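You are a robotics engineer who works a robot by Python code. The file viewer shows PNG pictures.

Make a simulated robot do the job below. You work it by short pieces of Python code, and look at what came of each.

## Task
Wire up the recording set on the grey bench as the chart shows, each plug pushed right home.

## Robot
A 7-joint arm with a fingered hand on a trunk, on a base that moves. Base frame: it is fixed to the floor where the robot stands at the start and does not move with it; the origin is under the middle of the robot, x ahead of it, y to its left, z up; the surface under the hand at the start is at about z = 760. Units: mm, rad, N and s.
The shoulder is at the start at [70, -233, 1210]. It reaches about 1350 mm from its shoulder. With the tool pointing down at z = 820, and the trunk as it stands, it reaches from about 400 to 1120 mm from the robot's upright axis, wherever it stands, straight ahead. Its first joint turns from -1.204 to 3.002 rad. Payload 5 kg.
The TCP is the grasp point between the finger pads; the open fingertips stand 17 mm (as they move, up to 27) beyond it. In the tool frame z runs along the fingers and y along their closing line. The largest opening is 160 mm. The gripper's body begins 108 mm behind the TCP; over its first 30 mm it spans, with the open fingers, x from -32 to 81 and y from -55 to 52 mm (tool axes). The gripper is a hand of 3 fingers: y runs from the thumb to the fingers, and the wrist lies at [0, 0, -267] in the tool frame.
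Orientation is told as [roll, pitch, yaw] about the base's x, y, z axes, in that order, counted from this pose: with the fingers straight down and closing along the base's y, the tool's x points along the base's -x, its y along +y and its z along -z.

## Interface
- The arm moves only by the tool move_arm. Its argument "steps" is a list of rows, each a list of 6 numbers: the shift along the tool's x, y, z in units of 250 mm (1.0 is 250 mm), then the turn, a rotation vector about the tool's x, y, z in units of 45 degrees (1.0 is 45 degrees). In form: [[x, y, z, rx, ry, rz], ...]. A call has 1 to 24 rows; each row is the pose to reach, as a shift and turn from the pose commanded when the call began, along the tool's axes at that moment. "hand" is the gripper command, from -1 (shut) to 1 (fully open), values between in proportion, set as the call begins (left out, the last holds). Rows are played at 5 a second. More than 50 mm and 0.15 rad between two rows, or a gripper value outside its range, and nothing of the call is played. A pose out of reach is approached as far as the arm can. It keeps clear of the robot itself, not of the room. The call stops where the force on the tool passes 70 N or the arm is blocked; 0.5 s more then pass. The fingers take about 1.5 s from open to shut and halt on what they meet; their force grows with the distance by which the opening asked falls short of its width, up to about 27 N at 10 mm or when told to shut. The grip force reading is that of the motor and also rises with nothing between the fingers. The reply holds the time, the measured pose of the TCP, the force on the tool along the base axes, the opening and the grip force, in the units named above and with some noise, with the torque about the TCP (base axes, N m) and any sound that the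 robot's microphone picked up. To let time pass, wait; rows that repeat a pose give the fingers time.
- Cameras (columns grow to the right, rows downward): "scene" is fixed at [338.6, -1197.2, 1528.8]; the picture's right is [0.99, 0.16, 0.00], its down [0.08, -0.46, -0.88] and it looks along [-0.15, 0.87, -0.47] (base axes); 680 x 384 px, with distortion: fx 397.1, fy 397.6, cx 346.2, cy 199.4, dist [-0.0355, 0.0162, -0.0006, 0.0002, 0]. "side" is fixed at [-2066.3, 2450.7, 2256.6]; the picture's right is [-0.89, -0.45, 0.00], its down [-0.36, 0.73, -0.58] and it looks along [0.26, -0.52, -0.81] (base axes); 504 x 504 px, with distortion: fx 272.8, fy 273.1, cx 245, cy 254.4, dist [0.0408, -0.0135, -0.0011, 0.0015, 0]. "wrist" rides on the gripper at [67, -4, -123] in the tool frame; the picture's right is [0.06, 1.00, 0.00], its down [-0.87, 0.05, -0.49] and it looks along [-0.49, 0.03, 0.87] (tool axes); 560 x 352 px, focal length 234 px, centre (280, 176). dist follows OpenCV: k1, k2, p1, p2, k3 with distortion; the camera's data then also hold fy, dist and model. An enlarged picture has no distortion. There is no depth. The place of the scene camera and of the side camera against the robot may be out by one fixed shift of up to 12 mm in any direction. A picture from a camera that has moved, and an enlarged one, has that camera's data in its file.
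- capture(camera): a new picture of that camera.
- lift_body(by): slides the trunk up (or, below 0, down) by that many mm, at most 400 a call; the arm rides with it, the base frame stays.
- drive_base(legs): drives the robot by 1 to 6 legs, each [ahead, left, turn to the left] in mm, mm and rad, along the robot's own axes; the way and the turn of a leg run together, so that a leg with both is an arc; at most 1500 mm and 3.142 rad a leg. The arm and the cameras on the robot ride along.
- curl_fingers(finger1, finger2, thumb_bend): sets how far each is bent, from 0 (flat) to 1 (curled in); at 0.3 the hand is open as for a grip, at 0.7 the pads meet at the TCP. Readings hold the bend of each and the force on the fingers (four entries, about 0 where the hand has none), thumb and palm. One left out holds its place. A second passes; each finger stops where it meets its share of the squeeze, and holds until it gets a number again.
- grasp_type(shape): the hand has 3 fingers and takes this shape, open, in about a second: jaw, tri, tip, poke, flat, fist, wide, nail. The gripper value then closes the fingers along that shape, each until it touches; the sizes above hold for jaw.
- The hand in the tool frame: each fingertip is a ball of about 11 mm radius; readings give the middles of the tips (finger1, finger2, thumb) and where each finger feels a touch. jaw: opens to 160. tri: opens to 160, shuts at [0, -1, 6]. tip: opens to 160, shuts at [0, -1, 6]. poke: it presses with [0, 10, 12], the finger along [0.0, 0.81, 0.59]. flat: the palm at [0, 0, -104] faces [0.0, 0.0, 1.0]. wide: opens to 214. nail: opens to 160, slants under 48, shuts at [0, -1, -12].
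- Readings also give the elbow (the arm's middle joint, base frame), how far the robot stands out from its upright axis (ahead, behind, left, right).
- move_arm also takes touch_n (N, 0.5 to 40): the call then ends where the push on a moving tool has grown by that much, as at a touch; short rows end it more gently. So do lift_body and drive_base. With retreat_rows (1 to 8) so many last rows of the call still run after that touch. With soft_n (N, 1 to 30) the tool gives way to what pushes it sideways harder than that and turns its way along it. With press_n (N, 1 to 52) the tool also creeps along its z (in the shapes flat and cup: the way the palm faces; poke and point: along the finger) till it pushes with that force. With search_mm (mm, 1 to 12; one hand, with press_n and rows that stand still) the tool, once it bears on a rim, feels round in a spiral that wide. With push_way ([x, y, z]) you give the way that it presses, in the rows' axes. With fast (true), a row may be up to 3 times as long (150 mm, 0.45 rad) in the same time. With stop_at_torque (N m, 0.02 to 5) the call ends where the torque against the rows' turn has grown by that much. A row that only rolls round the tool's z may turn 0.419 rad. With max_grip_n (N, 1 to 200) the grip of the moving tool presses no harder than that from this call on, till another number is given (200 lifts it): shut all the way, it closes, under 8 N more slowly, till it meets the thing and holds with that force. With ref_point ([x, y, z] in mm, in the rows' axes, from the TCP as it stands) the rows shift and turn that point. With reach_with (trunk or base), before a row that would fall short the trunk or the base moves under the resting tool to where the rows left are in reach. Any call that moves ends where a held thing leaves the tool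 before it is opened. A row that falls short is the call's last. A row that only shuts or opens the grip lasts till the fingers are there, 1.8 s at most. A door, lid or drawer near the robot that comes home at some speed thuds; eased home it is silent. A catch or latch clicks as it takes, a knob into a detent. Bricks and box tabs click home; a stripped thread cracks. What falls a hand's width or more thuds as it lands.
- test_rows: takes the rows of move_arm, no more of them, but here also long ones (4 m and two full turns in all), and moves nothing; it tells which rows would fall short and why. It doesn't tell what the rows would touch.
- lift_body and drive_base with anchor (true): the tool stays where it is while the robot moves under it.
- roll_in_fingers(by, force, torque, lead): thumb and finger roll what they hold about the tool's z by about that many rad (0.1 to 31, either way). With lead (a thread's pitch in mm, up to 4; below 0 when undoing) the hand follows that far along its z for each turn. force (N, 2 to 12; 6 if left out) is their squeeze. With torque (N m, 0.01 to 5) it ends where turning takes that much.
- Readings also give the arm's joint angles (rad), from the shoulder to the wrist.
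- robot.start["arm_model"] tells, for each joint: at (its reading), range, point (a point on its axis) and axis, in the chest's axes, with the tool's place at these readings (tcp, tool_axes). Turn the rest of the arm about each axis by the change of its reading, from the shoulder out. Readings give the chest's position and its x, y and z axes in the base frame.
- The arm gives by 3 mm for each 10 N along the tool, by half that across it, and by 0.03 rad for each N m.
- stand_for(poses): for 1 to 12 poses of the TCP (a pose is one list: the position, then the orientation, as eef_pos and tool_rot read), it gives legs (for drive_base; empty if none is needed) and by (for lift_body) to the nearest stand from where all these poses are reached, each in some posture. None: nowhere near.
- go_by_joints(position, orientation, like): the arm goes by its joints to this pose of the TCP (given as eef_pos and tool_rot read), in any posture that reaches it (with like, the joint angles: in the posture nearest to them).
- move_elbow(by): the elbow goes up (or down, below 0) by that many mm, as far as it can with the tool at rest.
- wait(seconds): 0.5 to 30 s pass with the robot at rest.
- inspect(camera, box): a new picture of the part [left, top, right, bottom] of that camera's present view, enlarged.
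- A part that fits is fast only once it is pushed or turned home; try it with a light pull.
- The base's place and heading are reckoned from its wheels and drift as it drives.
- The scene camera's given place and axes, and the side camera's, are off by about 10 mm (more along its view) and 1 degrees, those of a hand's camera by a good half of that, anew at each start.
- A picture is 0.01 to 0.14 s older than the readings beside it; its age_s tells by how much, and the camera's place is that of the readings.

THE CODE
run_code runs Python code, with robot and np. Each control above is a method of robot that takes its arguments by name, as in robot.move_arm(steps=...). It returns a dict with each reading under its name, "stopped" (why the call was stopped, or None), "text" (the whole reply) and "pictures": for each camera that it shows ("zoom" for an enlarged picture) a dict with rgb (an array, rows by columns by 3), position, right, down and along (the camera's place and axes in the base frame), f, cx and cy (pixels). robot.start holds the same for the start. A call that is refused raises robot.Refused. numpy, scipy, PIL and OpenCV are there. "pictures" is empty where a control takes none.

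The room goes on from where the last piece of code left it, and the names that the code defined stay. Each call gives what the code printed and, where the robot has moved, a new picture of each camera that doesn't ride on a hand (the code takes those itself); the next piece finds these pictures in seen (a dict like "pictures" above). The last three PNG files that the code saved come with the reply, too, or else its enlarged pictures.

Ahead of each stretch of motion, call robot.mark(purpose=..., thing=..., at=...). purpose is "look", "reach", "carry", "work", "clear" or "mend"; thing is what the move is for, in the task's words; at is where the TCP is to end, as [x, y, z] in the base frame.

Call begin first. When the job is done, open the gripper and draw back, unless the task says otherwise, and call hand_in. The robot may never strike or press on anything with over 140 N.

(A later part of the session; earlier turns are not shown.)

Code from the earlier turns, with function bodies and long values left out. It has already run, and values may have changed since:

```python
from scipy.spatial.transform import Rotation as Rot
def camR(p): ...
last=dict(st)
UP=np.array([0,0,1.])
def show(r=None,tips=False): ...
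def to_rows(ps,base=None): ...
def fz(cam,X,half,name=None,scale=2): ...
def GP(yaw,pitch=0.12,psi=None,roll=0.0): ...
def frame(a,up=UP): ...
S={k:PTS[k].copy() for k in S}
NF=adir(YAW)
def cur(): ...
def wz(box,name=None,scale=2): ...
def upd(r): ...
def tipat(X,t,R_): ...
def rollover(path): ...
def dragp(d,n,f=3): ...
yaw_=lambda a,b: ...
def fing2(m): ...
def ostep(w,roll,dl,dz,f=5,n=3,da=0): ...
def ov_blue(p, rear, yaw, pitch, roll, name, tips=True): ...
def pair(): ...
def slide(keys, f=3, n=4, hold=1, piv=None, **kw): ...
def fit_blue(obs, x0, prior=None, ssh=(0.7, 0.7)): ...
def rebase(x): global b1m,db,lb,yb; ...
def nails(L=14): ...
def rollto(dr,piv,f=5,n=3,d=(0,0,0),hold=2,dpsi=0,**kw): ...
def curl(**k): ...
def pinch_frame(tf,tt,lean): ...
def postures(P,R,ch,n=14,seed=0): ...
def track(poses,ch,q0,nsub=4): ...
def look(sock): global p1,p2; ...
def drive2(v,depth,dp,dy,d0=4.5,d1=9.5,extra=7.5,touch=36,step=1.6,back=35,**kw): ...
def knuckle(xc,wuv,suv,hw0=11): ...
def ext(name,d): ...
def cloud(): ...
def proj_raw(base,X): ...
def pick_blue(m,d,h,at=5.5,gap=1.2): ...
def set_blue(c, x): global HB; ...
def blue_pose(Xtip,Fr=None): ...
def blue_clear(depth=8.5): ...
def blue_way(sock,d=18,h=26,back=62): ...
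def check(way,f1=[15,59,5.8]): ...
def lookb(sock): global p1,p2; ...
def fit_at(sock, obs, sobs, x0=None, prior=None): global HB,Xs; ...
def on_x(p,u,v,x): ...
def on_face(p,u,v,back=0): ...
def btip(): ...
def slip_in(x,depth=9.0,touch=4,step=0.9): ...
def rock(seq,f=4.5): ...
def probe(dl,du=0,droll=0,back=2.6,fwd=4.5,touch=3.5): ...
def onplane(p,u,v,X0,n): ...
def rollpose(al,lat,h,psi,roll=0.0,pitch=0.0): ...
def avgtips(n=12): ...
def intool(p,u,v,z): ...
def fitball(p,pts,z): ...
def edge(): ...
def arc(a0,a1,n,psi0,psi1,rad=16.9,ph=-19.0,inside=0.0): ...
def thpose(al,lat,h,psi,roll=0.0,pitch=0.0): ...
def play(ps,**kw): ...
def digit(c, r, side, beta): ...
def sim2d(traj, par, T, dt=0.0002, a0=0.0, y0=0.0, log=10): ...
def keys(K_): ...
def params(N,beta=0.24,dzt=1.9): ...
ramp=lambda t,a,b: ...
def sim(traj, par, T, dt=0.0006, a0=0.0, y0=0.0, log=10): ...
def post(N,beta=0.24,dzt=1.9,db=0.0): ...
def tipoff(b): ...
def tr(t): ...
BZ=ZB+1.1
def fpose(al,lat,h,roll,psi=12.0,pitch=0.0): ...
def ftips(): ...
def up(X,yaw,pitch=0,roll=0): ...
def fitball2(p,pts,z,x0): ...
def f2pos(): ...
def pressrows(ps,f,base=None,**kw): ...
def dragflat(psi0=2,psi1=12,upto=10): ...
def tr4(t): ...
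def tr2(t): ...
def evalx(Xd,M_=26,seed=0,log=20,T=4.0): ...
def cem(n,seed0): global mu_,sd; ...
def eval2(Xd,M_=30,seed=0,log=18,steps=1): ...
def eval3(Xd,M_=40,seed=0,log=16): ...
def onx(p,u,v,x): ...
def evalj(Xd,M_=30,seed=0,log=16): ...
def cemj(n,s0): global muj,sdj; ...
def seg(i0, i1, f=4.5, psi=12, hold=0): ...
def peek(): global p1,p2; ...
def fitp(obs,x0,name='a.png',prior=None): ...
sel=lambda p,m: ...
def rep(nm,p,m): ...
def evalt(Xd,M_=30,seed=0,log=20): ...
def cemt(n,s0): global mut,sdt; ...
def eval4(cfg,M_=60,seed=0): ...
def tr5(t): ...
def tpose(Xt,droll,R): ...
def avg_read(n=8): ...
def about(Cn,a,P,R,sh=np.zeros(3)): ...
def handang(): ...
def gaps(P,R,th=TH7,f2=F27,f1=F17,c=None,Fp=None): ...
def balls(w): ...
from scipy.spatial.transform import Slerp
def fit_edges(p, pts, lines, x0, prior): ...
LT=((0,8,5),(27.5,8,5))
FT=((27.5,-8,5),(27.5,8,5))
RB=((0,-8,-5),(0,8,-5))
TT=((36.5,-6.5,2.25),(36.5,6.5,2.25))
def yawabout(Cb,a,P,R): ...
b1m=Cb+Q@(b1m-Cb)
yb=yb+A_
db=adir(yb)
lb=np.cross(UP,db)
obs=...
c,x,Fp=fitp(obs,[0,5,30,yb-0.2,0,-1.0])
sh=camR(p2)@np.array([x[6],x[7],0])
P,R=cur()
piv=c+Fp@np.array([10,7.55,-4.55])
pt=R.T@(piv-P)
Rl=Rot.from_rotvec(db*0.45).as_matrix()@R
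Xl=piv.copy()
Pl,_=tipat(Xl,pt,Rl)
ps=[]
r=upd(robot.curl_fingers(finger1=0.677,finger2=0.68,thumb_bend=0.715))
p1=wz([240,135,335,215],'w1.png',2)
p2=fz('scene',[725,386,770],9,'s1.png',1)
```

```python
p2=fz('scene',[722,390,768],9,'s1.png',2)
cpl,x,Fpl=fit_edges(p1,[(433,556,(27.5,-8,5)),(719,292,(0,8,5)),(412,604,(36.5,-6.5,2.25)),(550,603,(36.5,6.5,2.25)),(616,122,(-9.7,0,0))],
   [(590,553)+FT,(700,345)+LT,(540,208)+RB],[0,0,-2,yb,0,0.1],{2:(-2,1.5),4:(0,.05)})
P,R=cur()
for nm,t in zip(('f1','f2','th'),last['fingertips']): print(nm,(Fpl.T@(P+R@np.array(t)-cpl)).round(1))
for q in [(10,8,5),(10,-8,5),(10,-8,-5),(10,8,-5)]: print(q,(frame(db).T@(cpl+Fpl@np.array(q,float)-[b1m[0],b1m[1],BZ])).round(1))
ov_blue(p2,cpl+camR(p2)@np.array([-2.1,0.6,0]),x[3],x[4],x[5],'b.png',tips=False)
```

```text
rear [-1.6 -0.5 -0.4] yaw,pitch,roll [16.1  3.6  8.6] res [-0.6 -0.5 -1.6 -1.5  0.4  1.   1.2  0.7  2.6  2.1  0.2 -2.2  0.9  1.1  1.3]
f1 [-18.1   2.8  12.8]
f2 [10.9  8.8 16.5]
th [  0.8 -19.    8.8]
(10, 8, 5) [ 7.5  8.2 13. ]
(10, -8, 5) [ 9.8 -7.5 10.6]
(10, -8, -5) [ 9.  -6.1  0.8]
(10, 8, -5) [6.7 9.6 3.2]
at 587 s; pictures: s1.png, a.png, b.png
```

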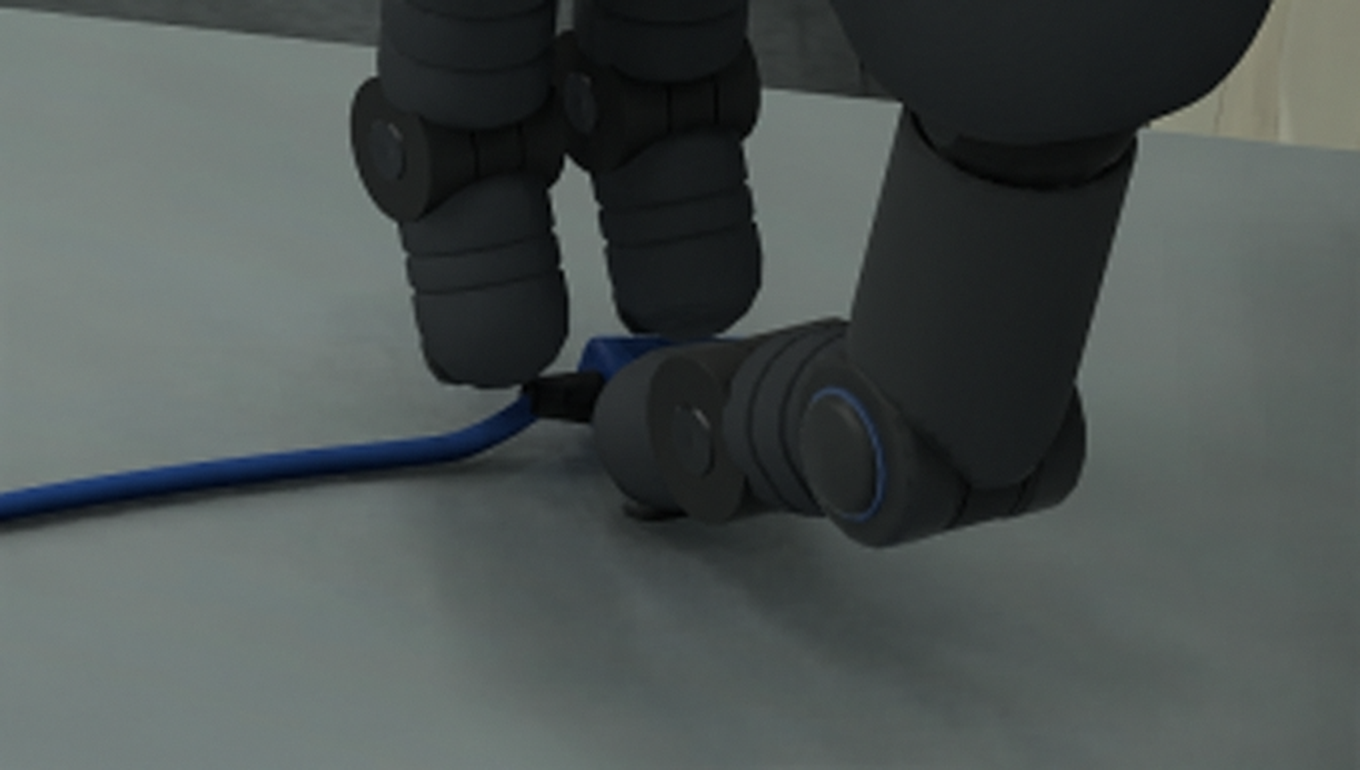

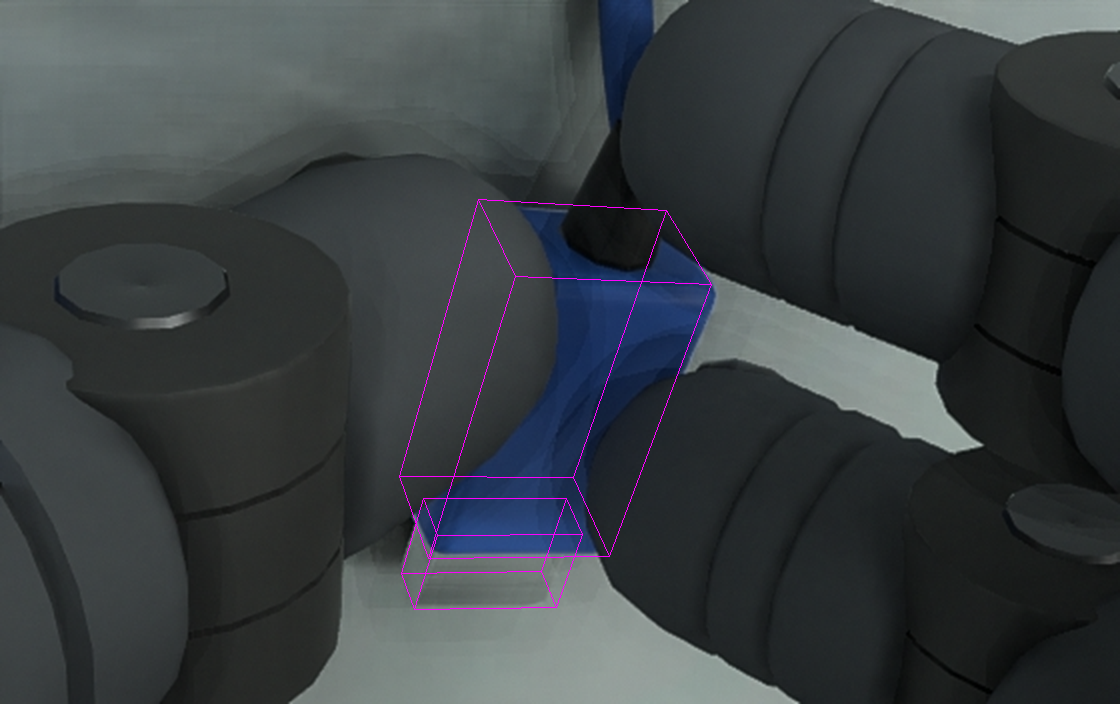

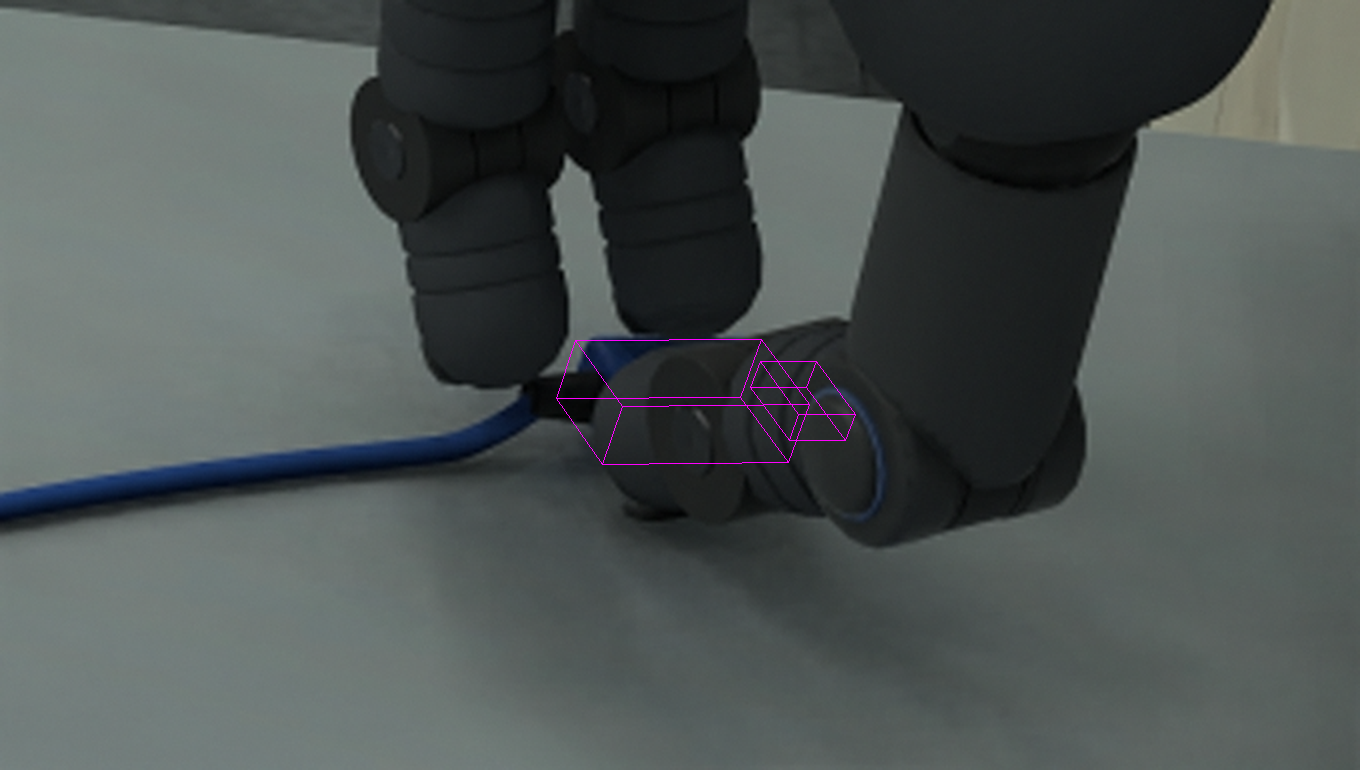

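```python
rebase(x); b1m=b1m+0.7*lb; P,R=cur(); a0=handang()
B0=np.array([b1m[0],b1m[1],BZ])
Cn0=cpl+Fpl@np.array([10.9,7.6,4.9]); ct=R.T@(Cn0-P)        # contact point on finger 2, tool frame
Cn1=B0+10.9*db+7.8*lb+UP*9.7
print(frame(db).T@(Cn0-B0),frame(db).T@(Cn1-B0))
R1=GP(yb,-0.01,psi=np.radians(19),roll=-0.28); sl=Slerp([0,1],Rot.from_matrix([R,R1]))
ps=[]; n=14
for i in range(1,n+1):
    s=i/n; k=min(1,s/0.22); ps.append(tipat(Cn0+(Cn1-Cn0)*k-lb*0.8*s,ct,sl(s).as_matrix()))
for P_,R_ in ps[::3]+[ps[-1]]:
    print([ (frame(db).T@(P_+R_@np.array(t)-B0)).round(1) for t in last['fingertips']])
```

```text
lean-back 0.049 psi 8.9 roll 0.459
[11.25  6.08 12.83] [10.9  7.8  9.7]
[array([-17.2,   0.8,  21.1]), array([12. ,  6.7, 23.5]), array([  1.5, -20.4,  13.8])]
[array([-17.1,   2.2,  20.1]), array([11.8,  9.5, 21.2]), array([  2.3, -19.1,  16. ])]
[array([-16.8,   2.6,  21.2]), array([11.8, 11.2, 20.7]), array([  3.5, -18.3,  20.2])]
[array([-16.6,   3.3,  22.1]), array([11.7, 12.8, 20. ]), array([  4.6, -16.7,  24.2])]
[array([-16.3,   4.1,  22.9]), array([11.5, 14.2, 19. ]), array([  5.6, -14.5,  27.9])]
[array([-16.2,   4.3,  23.2]), array([11.5, 14.6, 18.6]), array([  6. , -13.6,  29. ])]
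at 587 s; pictures: none, as the robot has not moved
```

```python
r=pressrows(ps+[ps[-1]],6); handang(); print(r['bend'])
p1=wz([240,135,335,215],'w1.png',2)
p2=fz('scene',[722,390,768],9,'s1.png',1)
```

```text
t 590.1 pos [714.0, 375.0, 780.0] rot [-0.261, 0.095, 0.594] F [-0.8, 0.3, 4.1] T [0.04, 0.05, -0.05] w 15.4 grip 1.3 stop None
   q [1.784, 0.778, -2.114, 1.62, -1.323, -0.106, 0.216] tips [[14.6, 15.7, 4.8], [-15.2, 18.5, 0.2], [-0.3, -9.9, 3.2]] ff [1.0, 0.8, 0.0, 0.0, 0.6, 0.1]
f2 ball [14.1  6.2 10.4]
tips (along,left,h) [array([-16.02,   0.05,  13.69]), array([11.34, 13.01, 14.52]), array([  6.34, -18.27,  20.36])] touch [array([-9.42, -3.04,  8.48]), array([11.58,  4.39, 11.25]), array([  6.48, -12.92,  10.72])]
lean-back -0.009 psi 18.8 roll -0.278
[0.68, 0.68, 0.69]
at 590 s; pictures: scene, side, w1.png, s1.png
```

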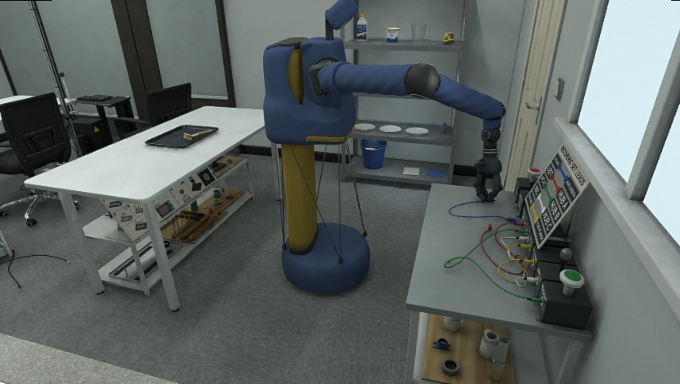

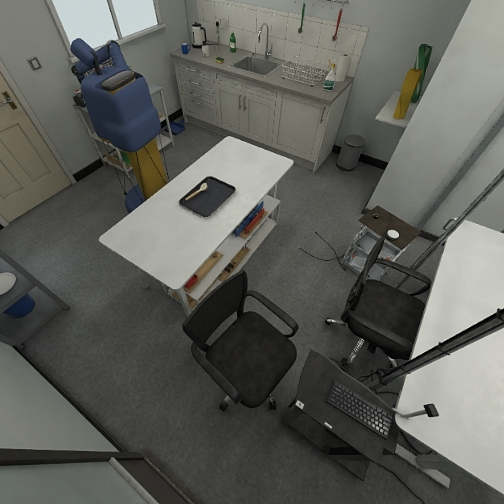

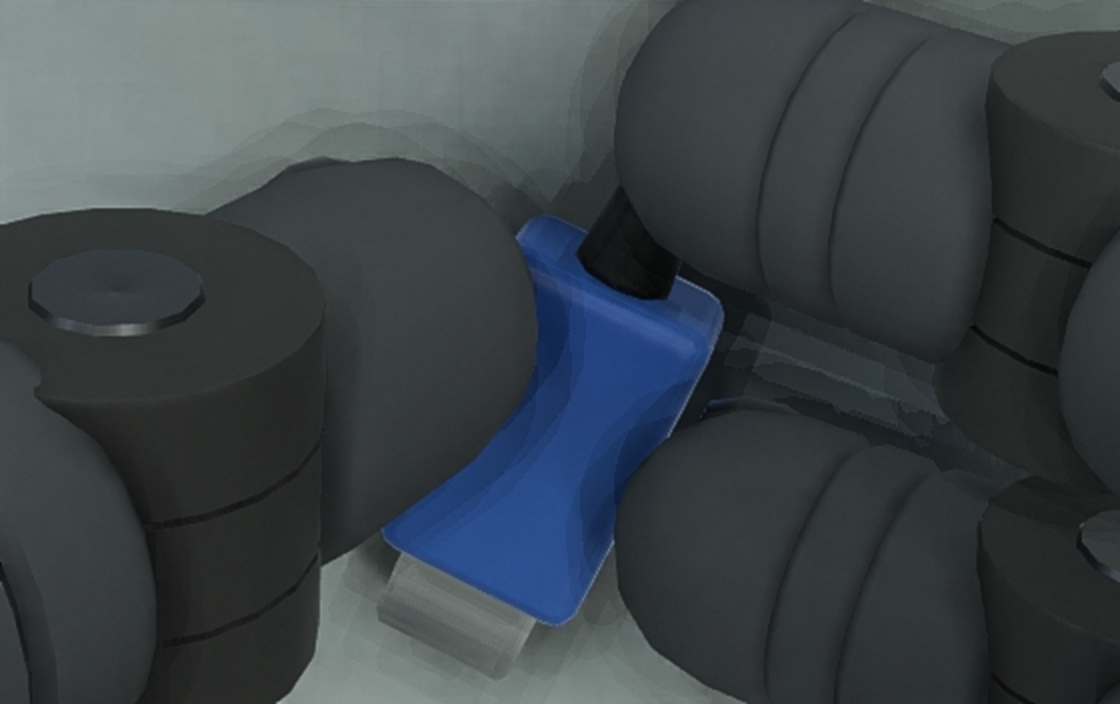

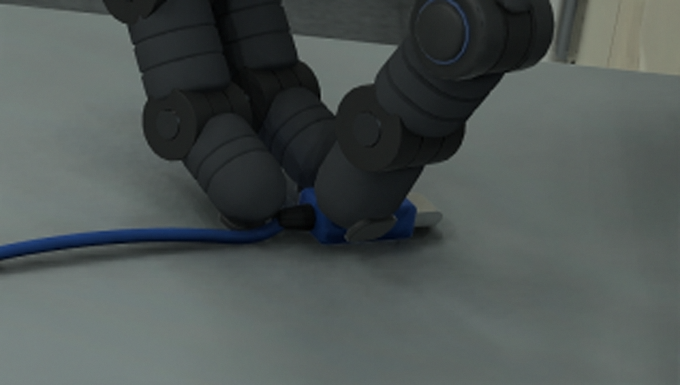

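```python
p2=fz('scene',[722,390,768],9,'s1.png',2)
cpl,x,Fpl=fit_edges(p1,[(378,541,(27.5,-8,5)),(564,632,(27.5,8,5)),(500,682,(36.5,6.5,2.25)),(374,618,(36.5,-6.5,2.25)),(538,211,(0,-8,-5))],
   [(690,395)+LT,(600,565)+LT,(460,580)+FT,(700,287)+RB,(440,650)+TT],[0,-3,-3,yb,0,0.0],{2:(-3,0.7),4:(0,.05)})
P,R=cur()
for nm,t in zip(('f1','f2','th'),last['fingertips']): print(nm,(Fpl.T@(P+R@np.array(t)-cpl)).round(1))
for q in [(10,8,5),(10,-8,5),(10,-8,-5),(10,8,-5)]: print(q,(frame(db).T@(cpl+Fpl@np.array(q,float)-[b1m[0],b1m[1],BZ])).round(1))
ov_blue(p2,cpl+camR(p2)@np.array([-2.1,0.6,0]),x[3],x[4],x[5],'b.png',tips=False)
print(last['text'])
```

```text
rear [ 2.  -4.1 -3.1] yaw,pitch,roll [15.5  2.1 -3.5] res [ 0.4  0.4 -0.4 -0.3  1.5  0.4 -1.4 -0.4  0.3 -0.2  0.  -0.4 -0.2  0.  -0.2 -0.2  0.7]
f1 [-18.4   3.5   8.5]
f2 [ 8.8 16.6 11.1]
th [  3.9 -15.   14.9]
(10, 8, 5) [12.3  4.1  8.9]
(10, -8, 5) [ 12.1 -11.9   9.9]
(10, -8, -5) [ 11.8 -12.5  -0.1]
(10, 8, -5) [11.9  3.5 -1.1]
t: 590.1
eef_pos: [714.0, 375.0, 780.0]
tool_rot: [-0.261, 0.095, 0.594]
wrist_force: [-0.8, 0.3, 4.1]
ft_torque: [0.04, 0.05, -0.05]
width: 15.4
gripper_force: 1.3
shape: fingers
bend: [0.68, 0.68, 0.69]
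finger forces: [1.0, 0.8, 0.0, 0.0, 0.6, 0.1]
fingertips: [[14.6, 15.7, 4.8], [-15.2, 18.5, 0.2], [-0.3, -9.9, 3.2]]
touch: [[8.8, 12.1, 10.6], [-13.1, 11.4, 5.7], [-3.0, -2.6, 11.0]]
joint angles: [1.784, 0.778, -2.114, 1.62, -1.323, -0.106, 0.216]
elbow: [383.5, 220.9, 1295.8]
joints allow a turn about the tool's z of: [2.793, -3.316]
trunk travel left (down, up): [-614.0, 326.0]
robot x, y, heading: [-101.3, 821.8, -0.005]
stands out: [868.0, 280.0, 280.0, 710.0]
chest position: [-95.8, 821.3, 1222.6]
chest axes: [[1.0, -0.0023, -0.0044], [0.0023, 1.0, 0.0044], [0.0043, -0.0044, 1.0]]
at 590 s; pictures: s1.png, a.png, b.png
```

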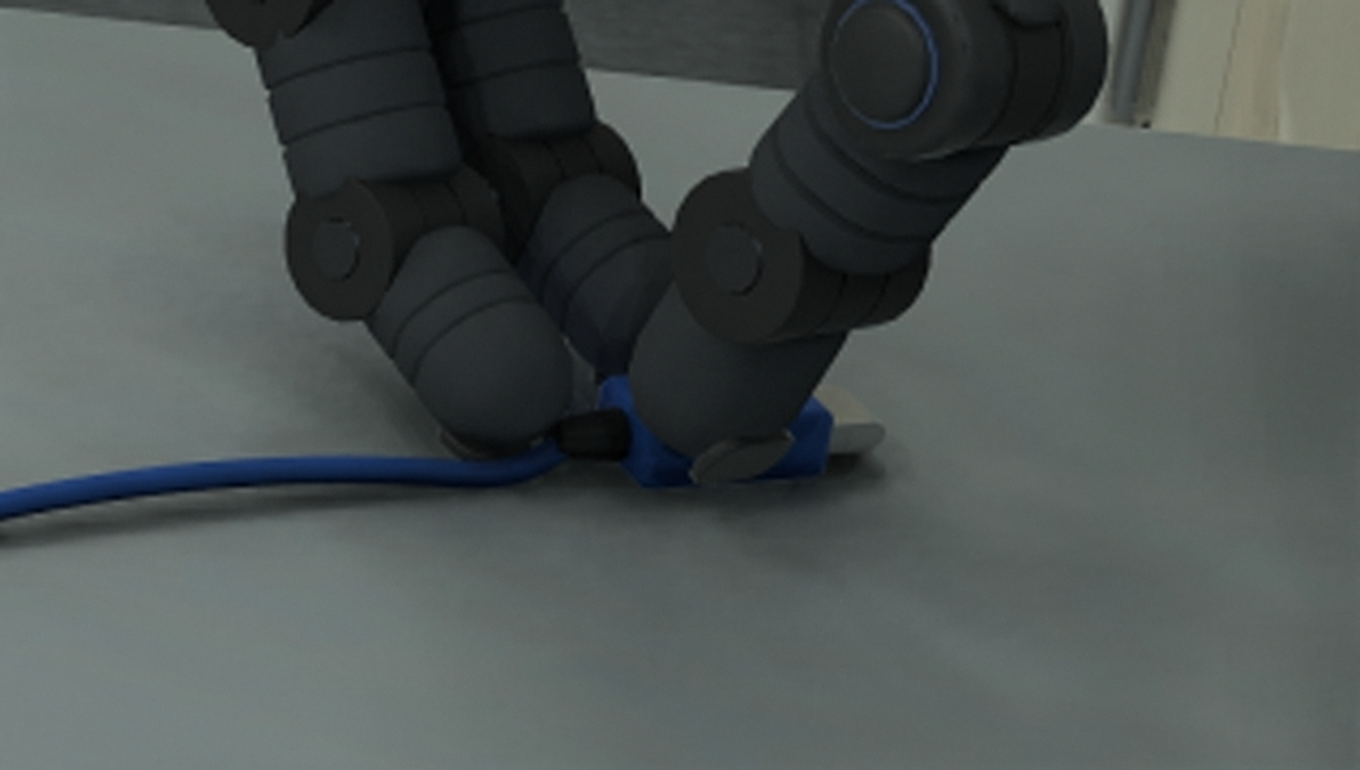

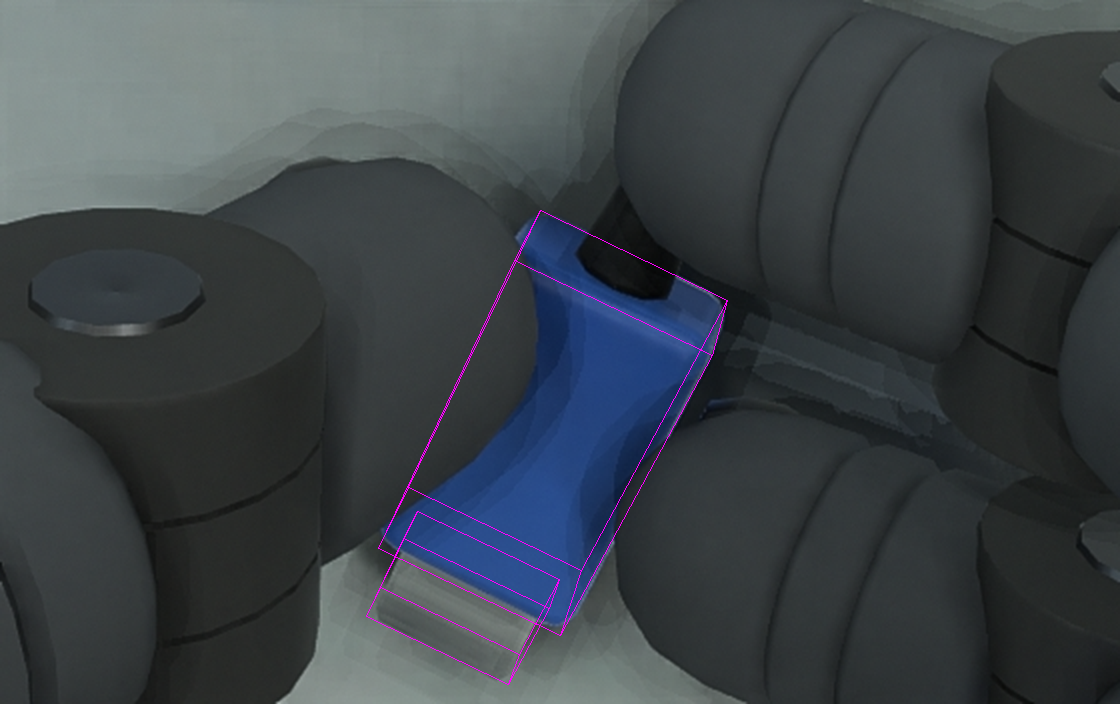

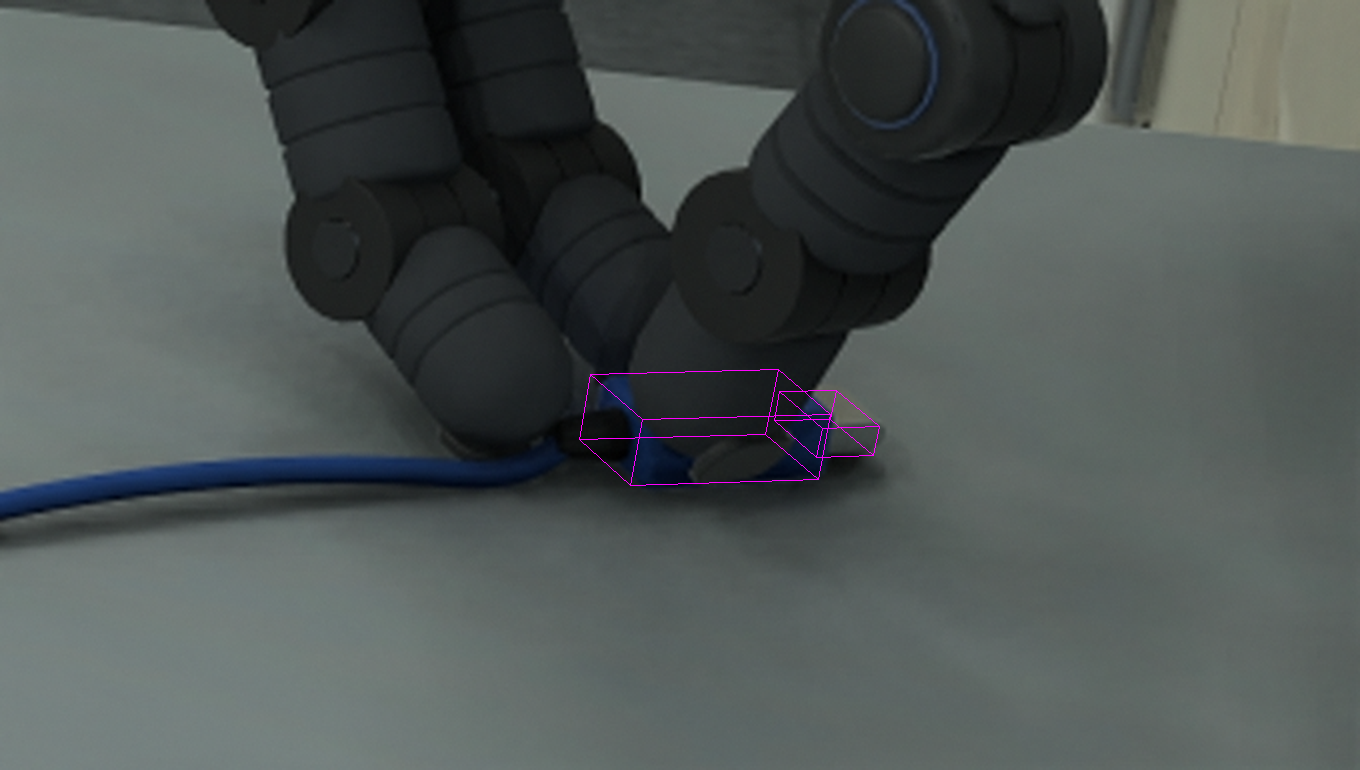

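```python
rebase(x); P,R=cur(); B0=np.array([b1m[0],b1m[1],BZ])
Cn=B0+9.3*db+8*lb+UP*9.6
ps=[about(Cn,0.19*i/6,P,R) for i in range(1,7)]
r=pressrows(ps+[ps[-1]]*2,9); handang(); print(r['bend'])
p1=wz([240,135,335,215],'w1.png',2)
p2=fz('scene',[722,390,768],9,'s1.png',1)
```

```text
t 592.3 pos [715.2, 371.9, 778.3] rot [-0.08, 0.035, 0.604] F [-1.5, 0.4, 6.9] T [-0.03, 0.04, -0.03] w 15.3 grip 2.6 stop None
   q [1.763, 0.843, -2.065, 1.56, -1.267, 0.047, 0.098] tips [[15.4, 15.5, 5.5], [-15.4, 18.7, -0.7], [-0.4, -11.6, 1.7]] ff [1.7, 0.0, 0.0, 0.0, 3.7, 0.0]
f2 ball [12.6  8.6 11.4]
tips (along,left,h) [array([-18.11,   1.21,  12.76]), array([ 9.97, 14.83, 17.6 ]), array([  5.74, -18.79,  18.19])] touch [array([-10.74,  -1.58,   8.44]), None, array([  4.55, -11.23,  10.9 ])]
lean-back -0.006 psi 19.2 roll -0.088
[0.68, 0.68, 0.68]
at 592 s; pictures: scene, side, w1.png, s1.png
```

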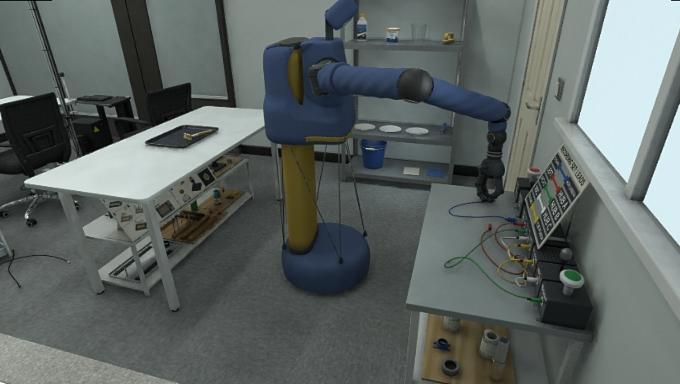

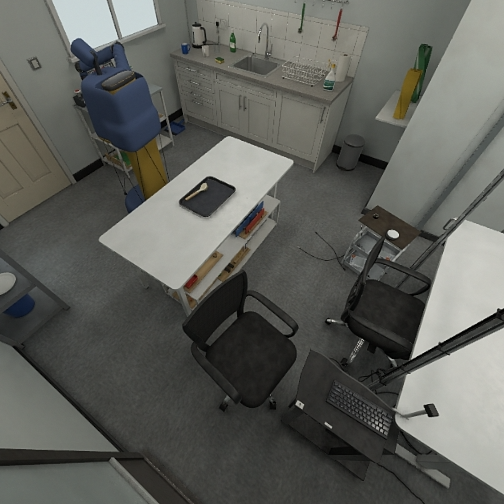

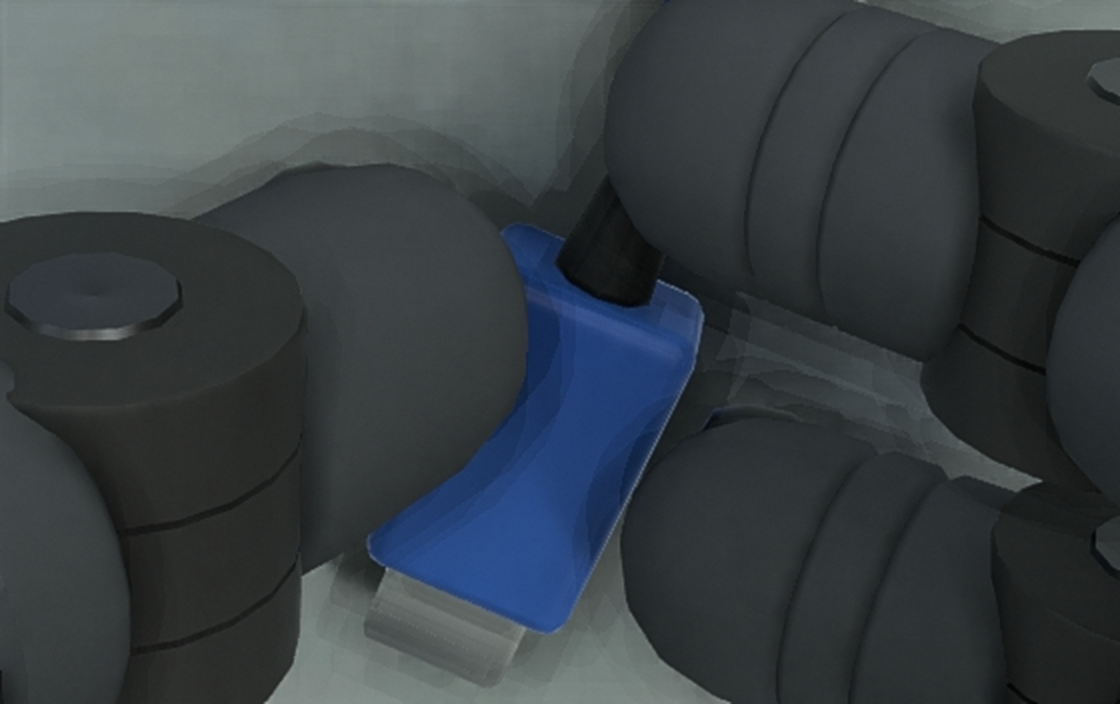

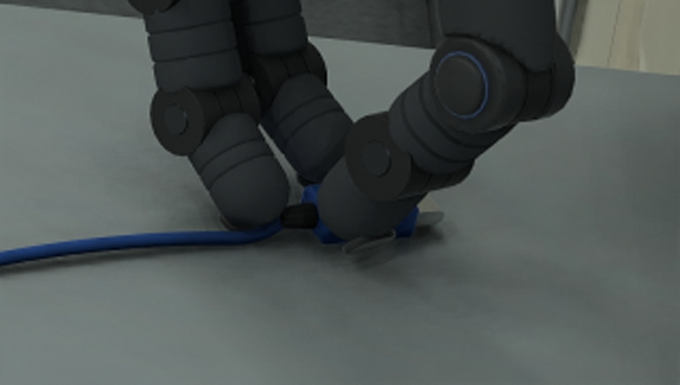

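```python
r=upd(robot.curl_fingers(thumb_bend=0.686)); show(); ftips(); print(r['bend'])
p1=wz([240,135,335,215],'w1.png',2)
p2=fz('scene',[722,390,768],9,'s1.png',1)
```

```text
t 593.6 pos [715.0, 372.0, 778.0] rot [-0.078, 0.038, 0.606] F [-1.1, 0.5, 4.6] T [0.07, 0.06, 0.05] w 20.8 grip 2.4 stop None
   q [1.763, 0.841, -2.065, 1.559, -1.267, 0.051, 0.096] tips [[15.5, 16.7, 5.9], [-15.4, 18.7, -0.7], [0.5, -15.8, 5.6]] ff [4.1, 0.0, 0.1, 0.0, 0.4, 0.1]
tips (along,left,h) [array([-19.56,   2.59,  11.99]), array([ 9.01, 15.17, 17.26]), array([  5.32, -23.04,  14.3 ])] touch [array([-13.03,   0.89,   1.24]), None, None]
[0.67, 0.68, 0.68]
at 594 s; pictures: scene, side, w1.png, s1.png
```

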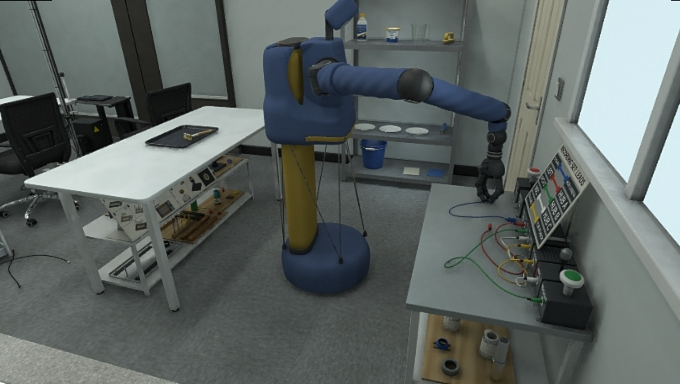

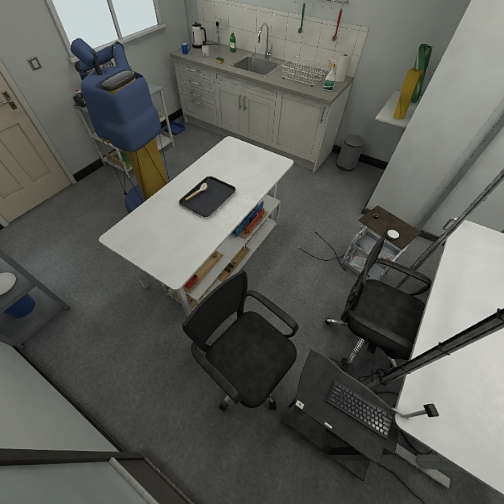

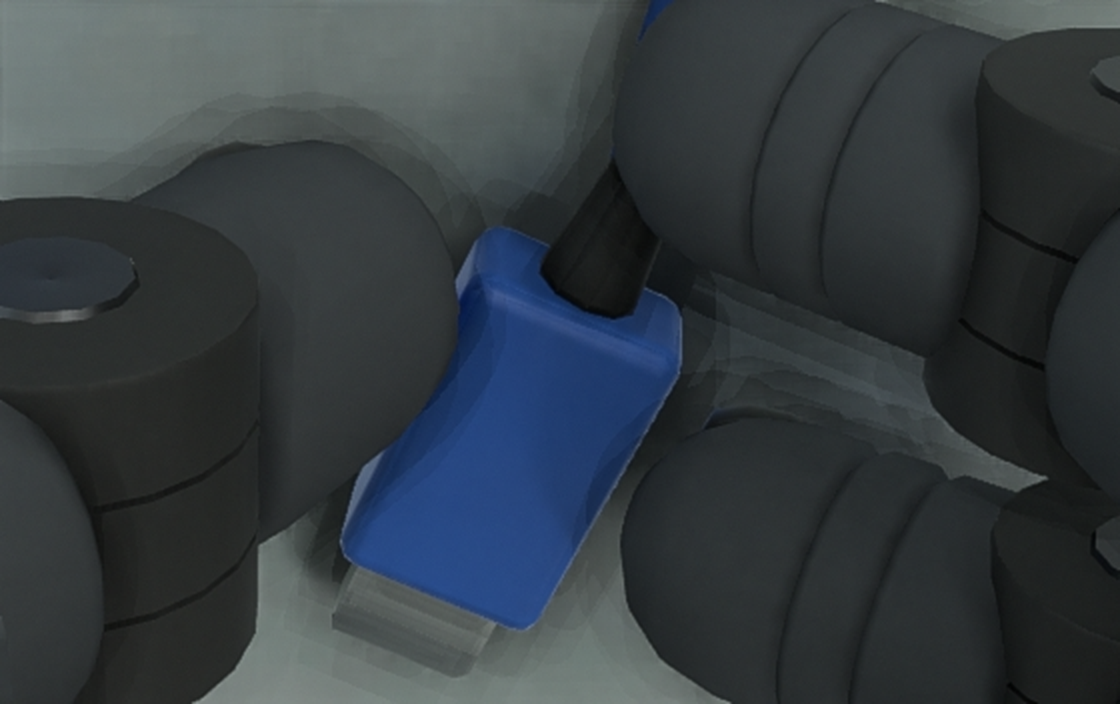

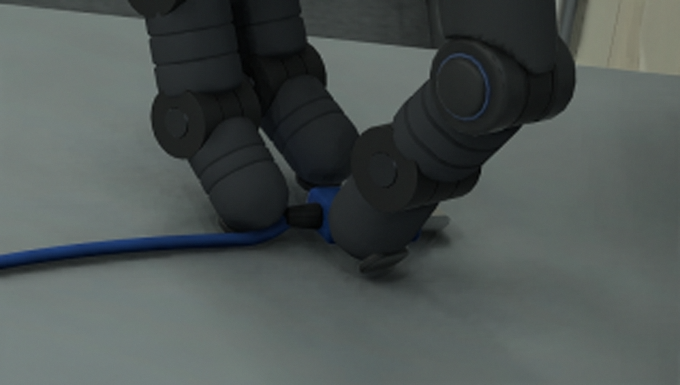

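```python
r=upd(robot.curl_fingers(finger2=0.682)); show(); ftips(); print(r['bend'])
p1=wz([240,135,335,215],'w1.png',2)
p2=fz('scene',[722,388,768],9,'s1.png',2)
```

```text
t 595.1 pos [715.2, 371.9, 778.1] rot [-0.081, 0.034, 0.606] F [-1.2, 1.5, 6.0] T [0.1, -0.02, 0.0] w 20.3 grip 5.0 stop None
   q [1.763, 0.843, -2.063, 1.56, -1.265, 0.047, 0.096] tips [[15.1, 13.6, 5.6], [-14.6, 14.1, 3.3], [-0.3, -16.5, 6.6]] ff [0.1, 6.5, 0.1, 0.0, 3.0, 0.0]
tips (along,left,h) [array([-17.45,   0.63,  12.8 ]), array([10.42, 11.07, 14.03]), array([  7.03, -22.7 ,  13.7 ])] touch [None, array([11.2 ,  3.92, 10.63]), array([  7.8 , -13.5 ,  12.39])]
[0.68, 0.7, 0.69]
at 595 s; pictures: scene, side, w1.png, s1.png
```

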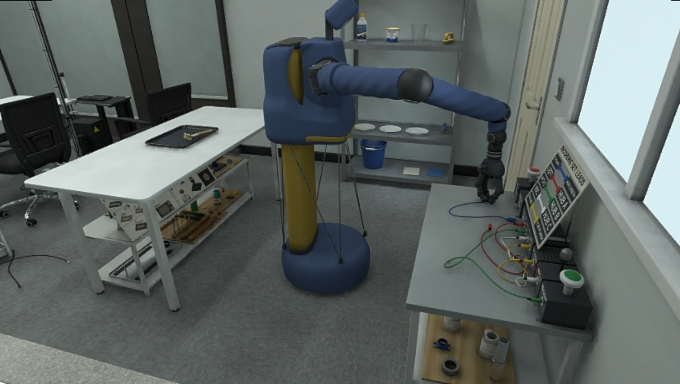

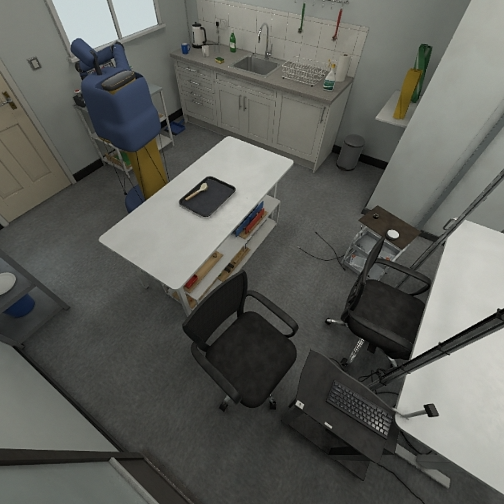

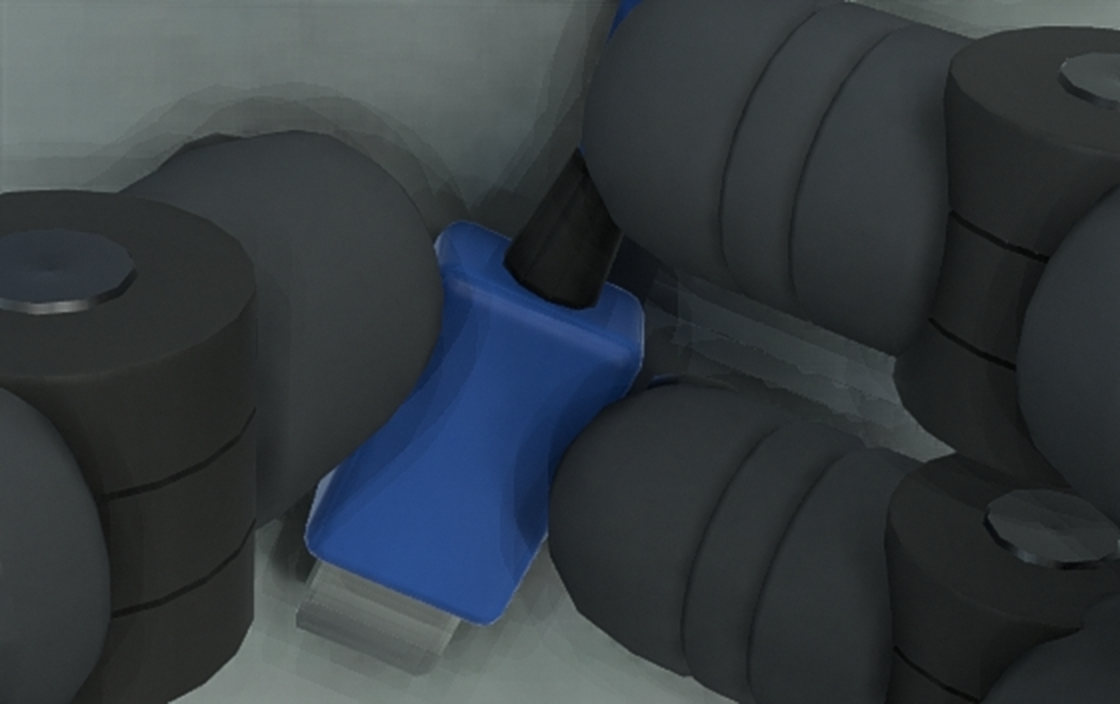

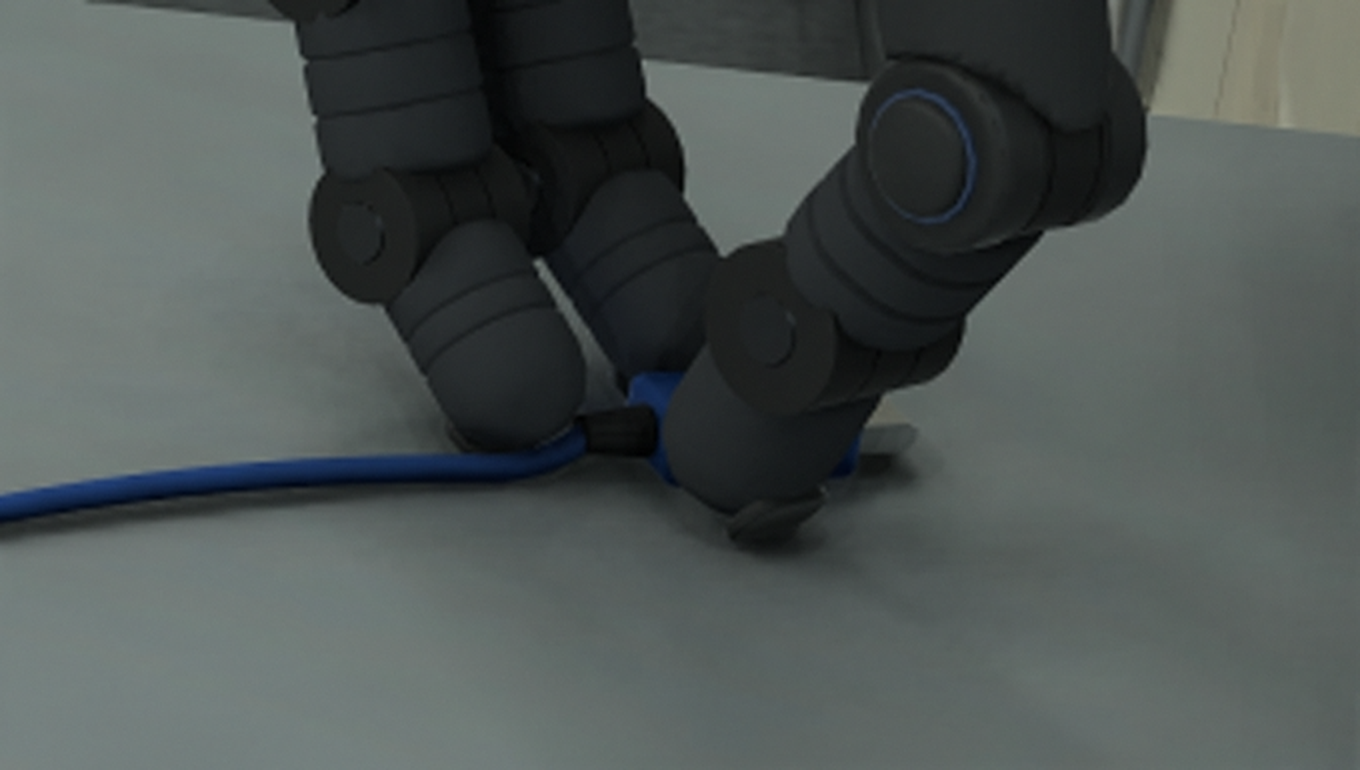

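```python
r=upd(robot.curl_fingers(finger2=0.70)); show(); ftips(); print(r['bend'])
robot.mark(purpose='carry',thing='blue plug to CAMERA socket',at=list(S['CAM']-45*NF+[0,0,10]))
P,R=cur()
r=upd(robot.move_arm(steps=to_rows([(P+[0,0,h],R) for h in (1.5,3,5,7)]))); show(); ftips(); print(r['touch'],r['bend'])
p1=wz([240,135,335,215],'w1.png',2)
p2=fz('scene',[722,388,772],9,'s1.png',2)
```

```text
t 596.2 pos [715.7, 371.7, 778.7] rot [-0.081, 0.033, 0.606] F [0.5, -0.1, 7.4] T [0.03, -0.08, -0.02] w 20.6 grip 8.0 stop None
   q [1.763, 0.845, -2.063, 1.56, -1.264, 0.047, 0.096] tips [[14.8, 15.8, 6.4], [-14.5, 14.3, 6.1], [-0.3, -16.6, 5.0]] ff [0.0, 8.2, 0.0, 0.1, 6.9, 0.0]
tips (along,left,h) [array([-17.47,   2.38,  12.39]), array([10.68, 10.62, 11.84]), array([  7.49, -23.01,  15.91])] touch [None, array([12.79,  4.02,  9.3 ]), array([  8.  , -14.32,  10.93])]
[0.68, 0.69, 0.68]
t 597.5 pos [716.7, 372.2, 782.8] rot [-0.081, 0.034, 0.607] F [0.7, -0.2, -0.1] T [-0.01, -0.01, -0.02] w 22.9 grip 1.6 stop None
   q [1.768, 0.843, -2.059, 1.56, -1.274, 0.051, 0.096] tips [[14.8, 15.8, 6.4], [-14.6, 13.0, 6.9], [0.5, -18.9, 4.0]] ff [0.1, 1.6, 0.0, 0.0, 1.5, 0.0]
tips (along,left,h) [array([-17.01,   1.61,  15.93]), array([11.66,  8.61, 14.63]), array([  7.98, -26.1 ,  20.63])] touch [None, array([11.99,  0.45, 12.44]), array([  8.08, -16.39,  14.45])]
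[None, [-12.3, 5.4, 9.8], [-3.0, -9.3, 9.3]] [0.68, 0.69, 0.67]
at 597 s; pictures: scene, side, w1.png, s1.png
```

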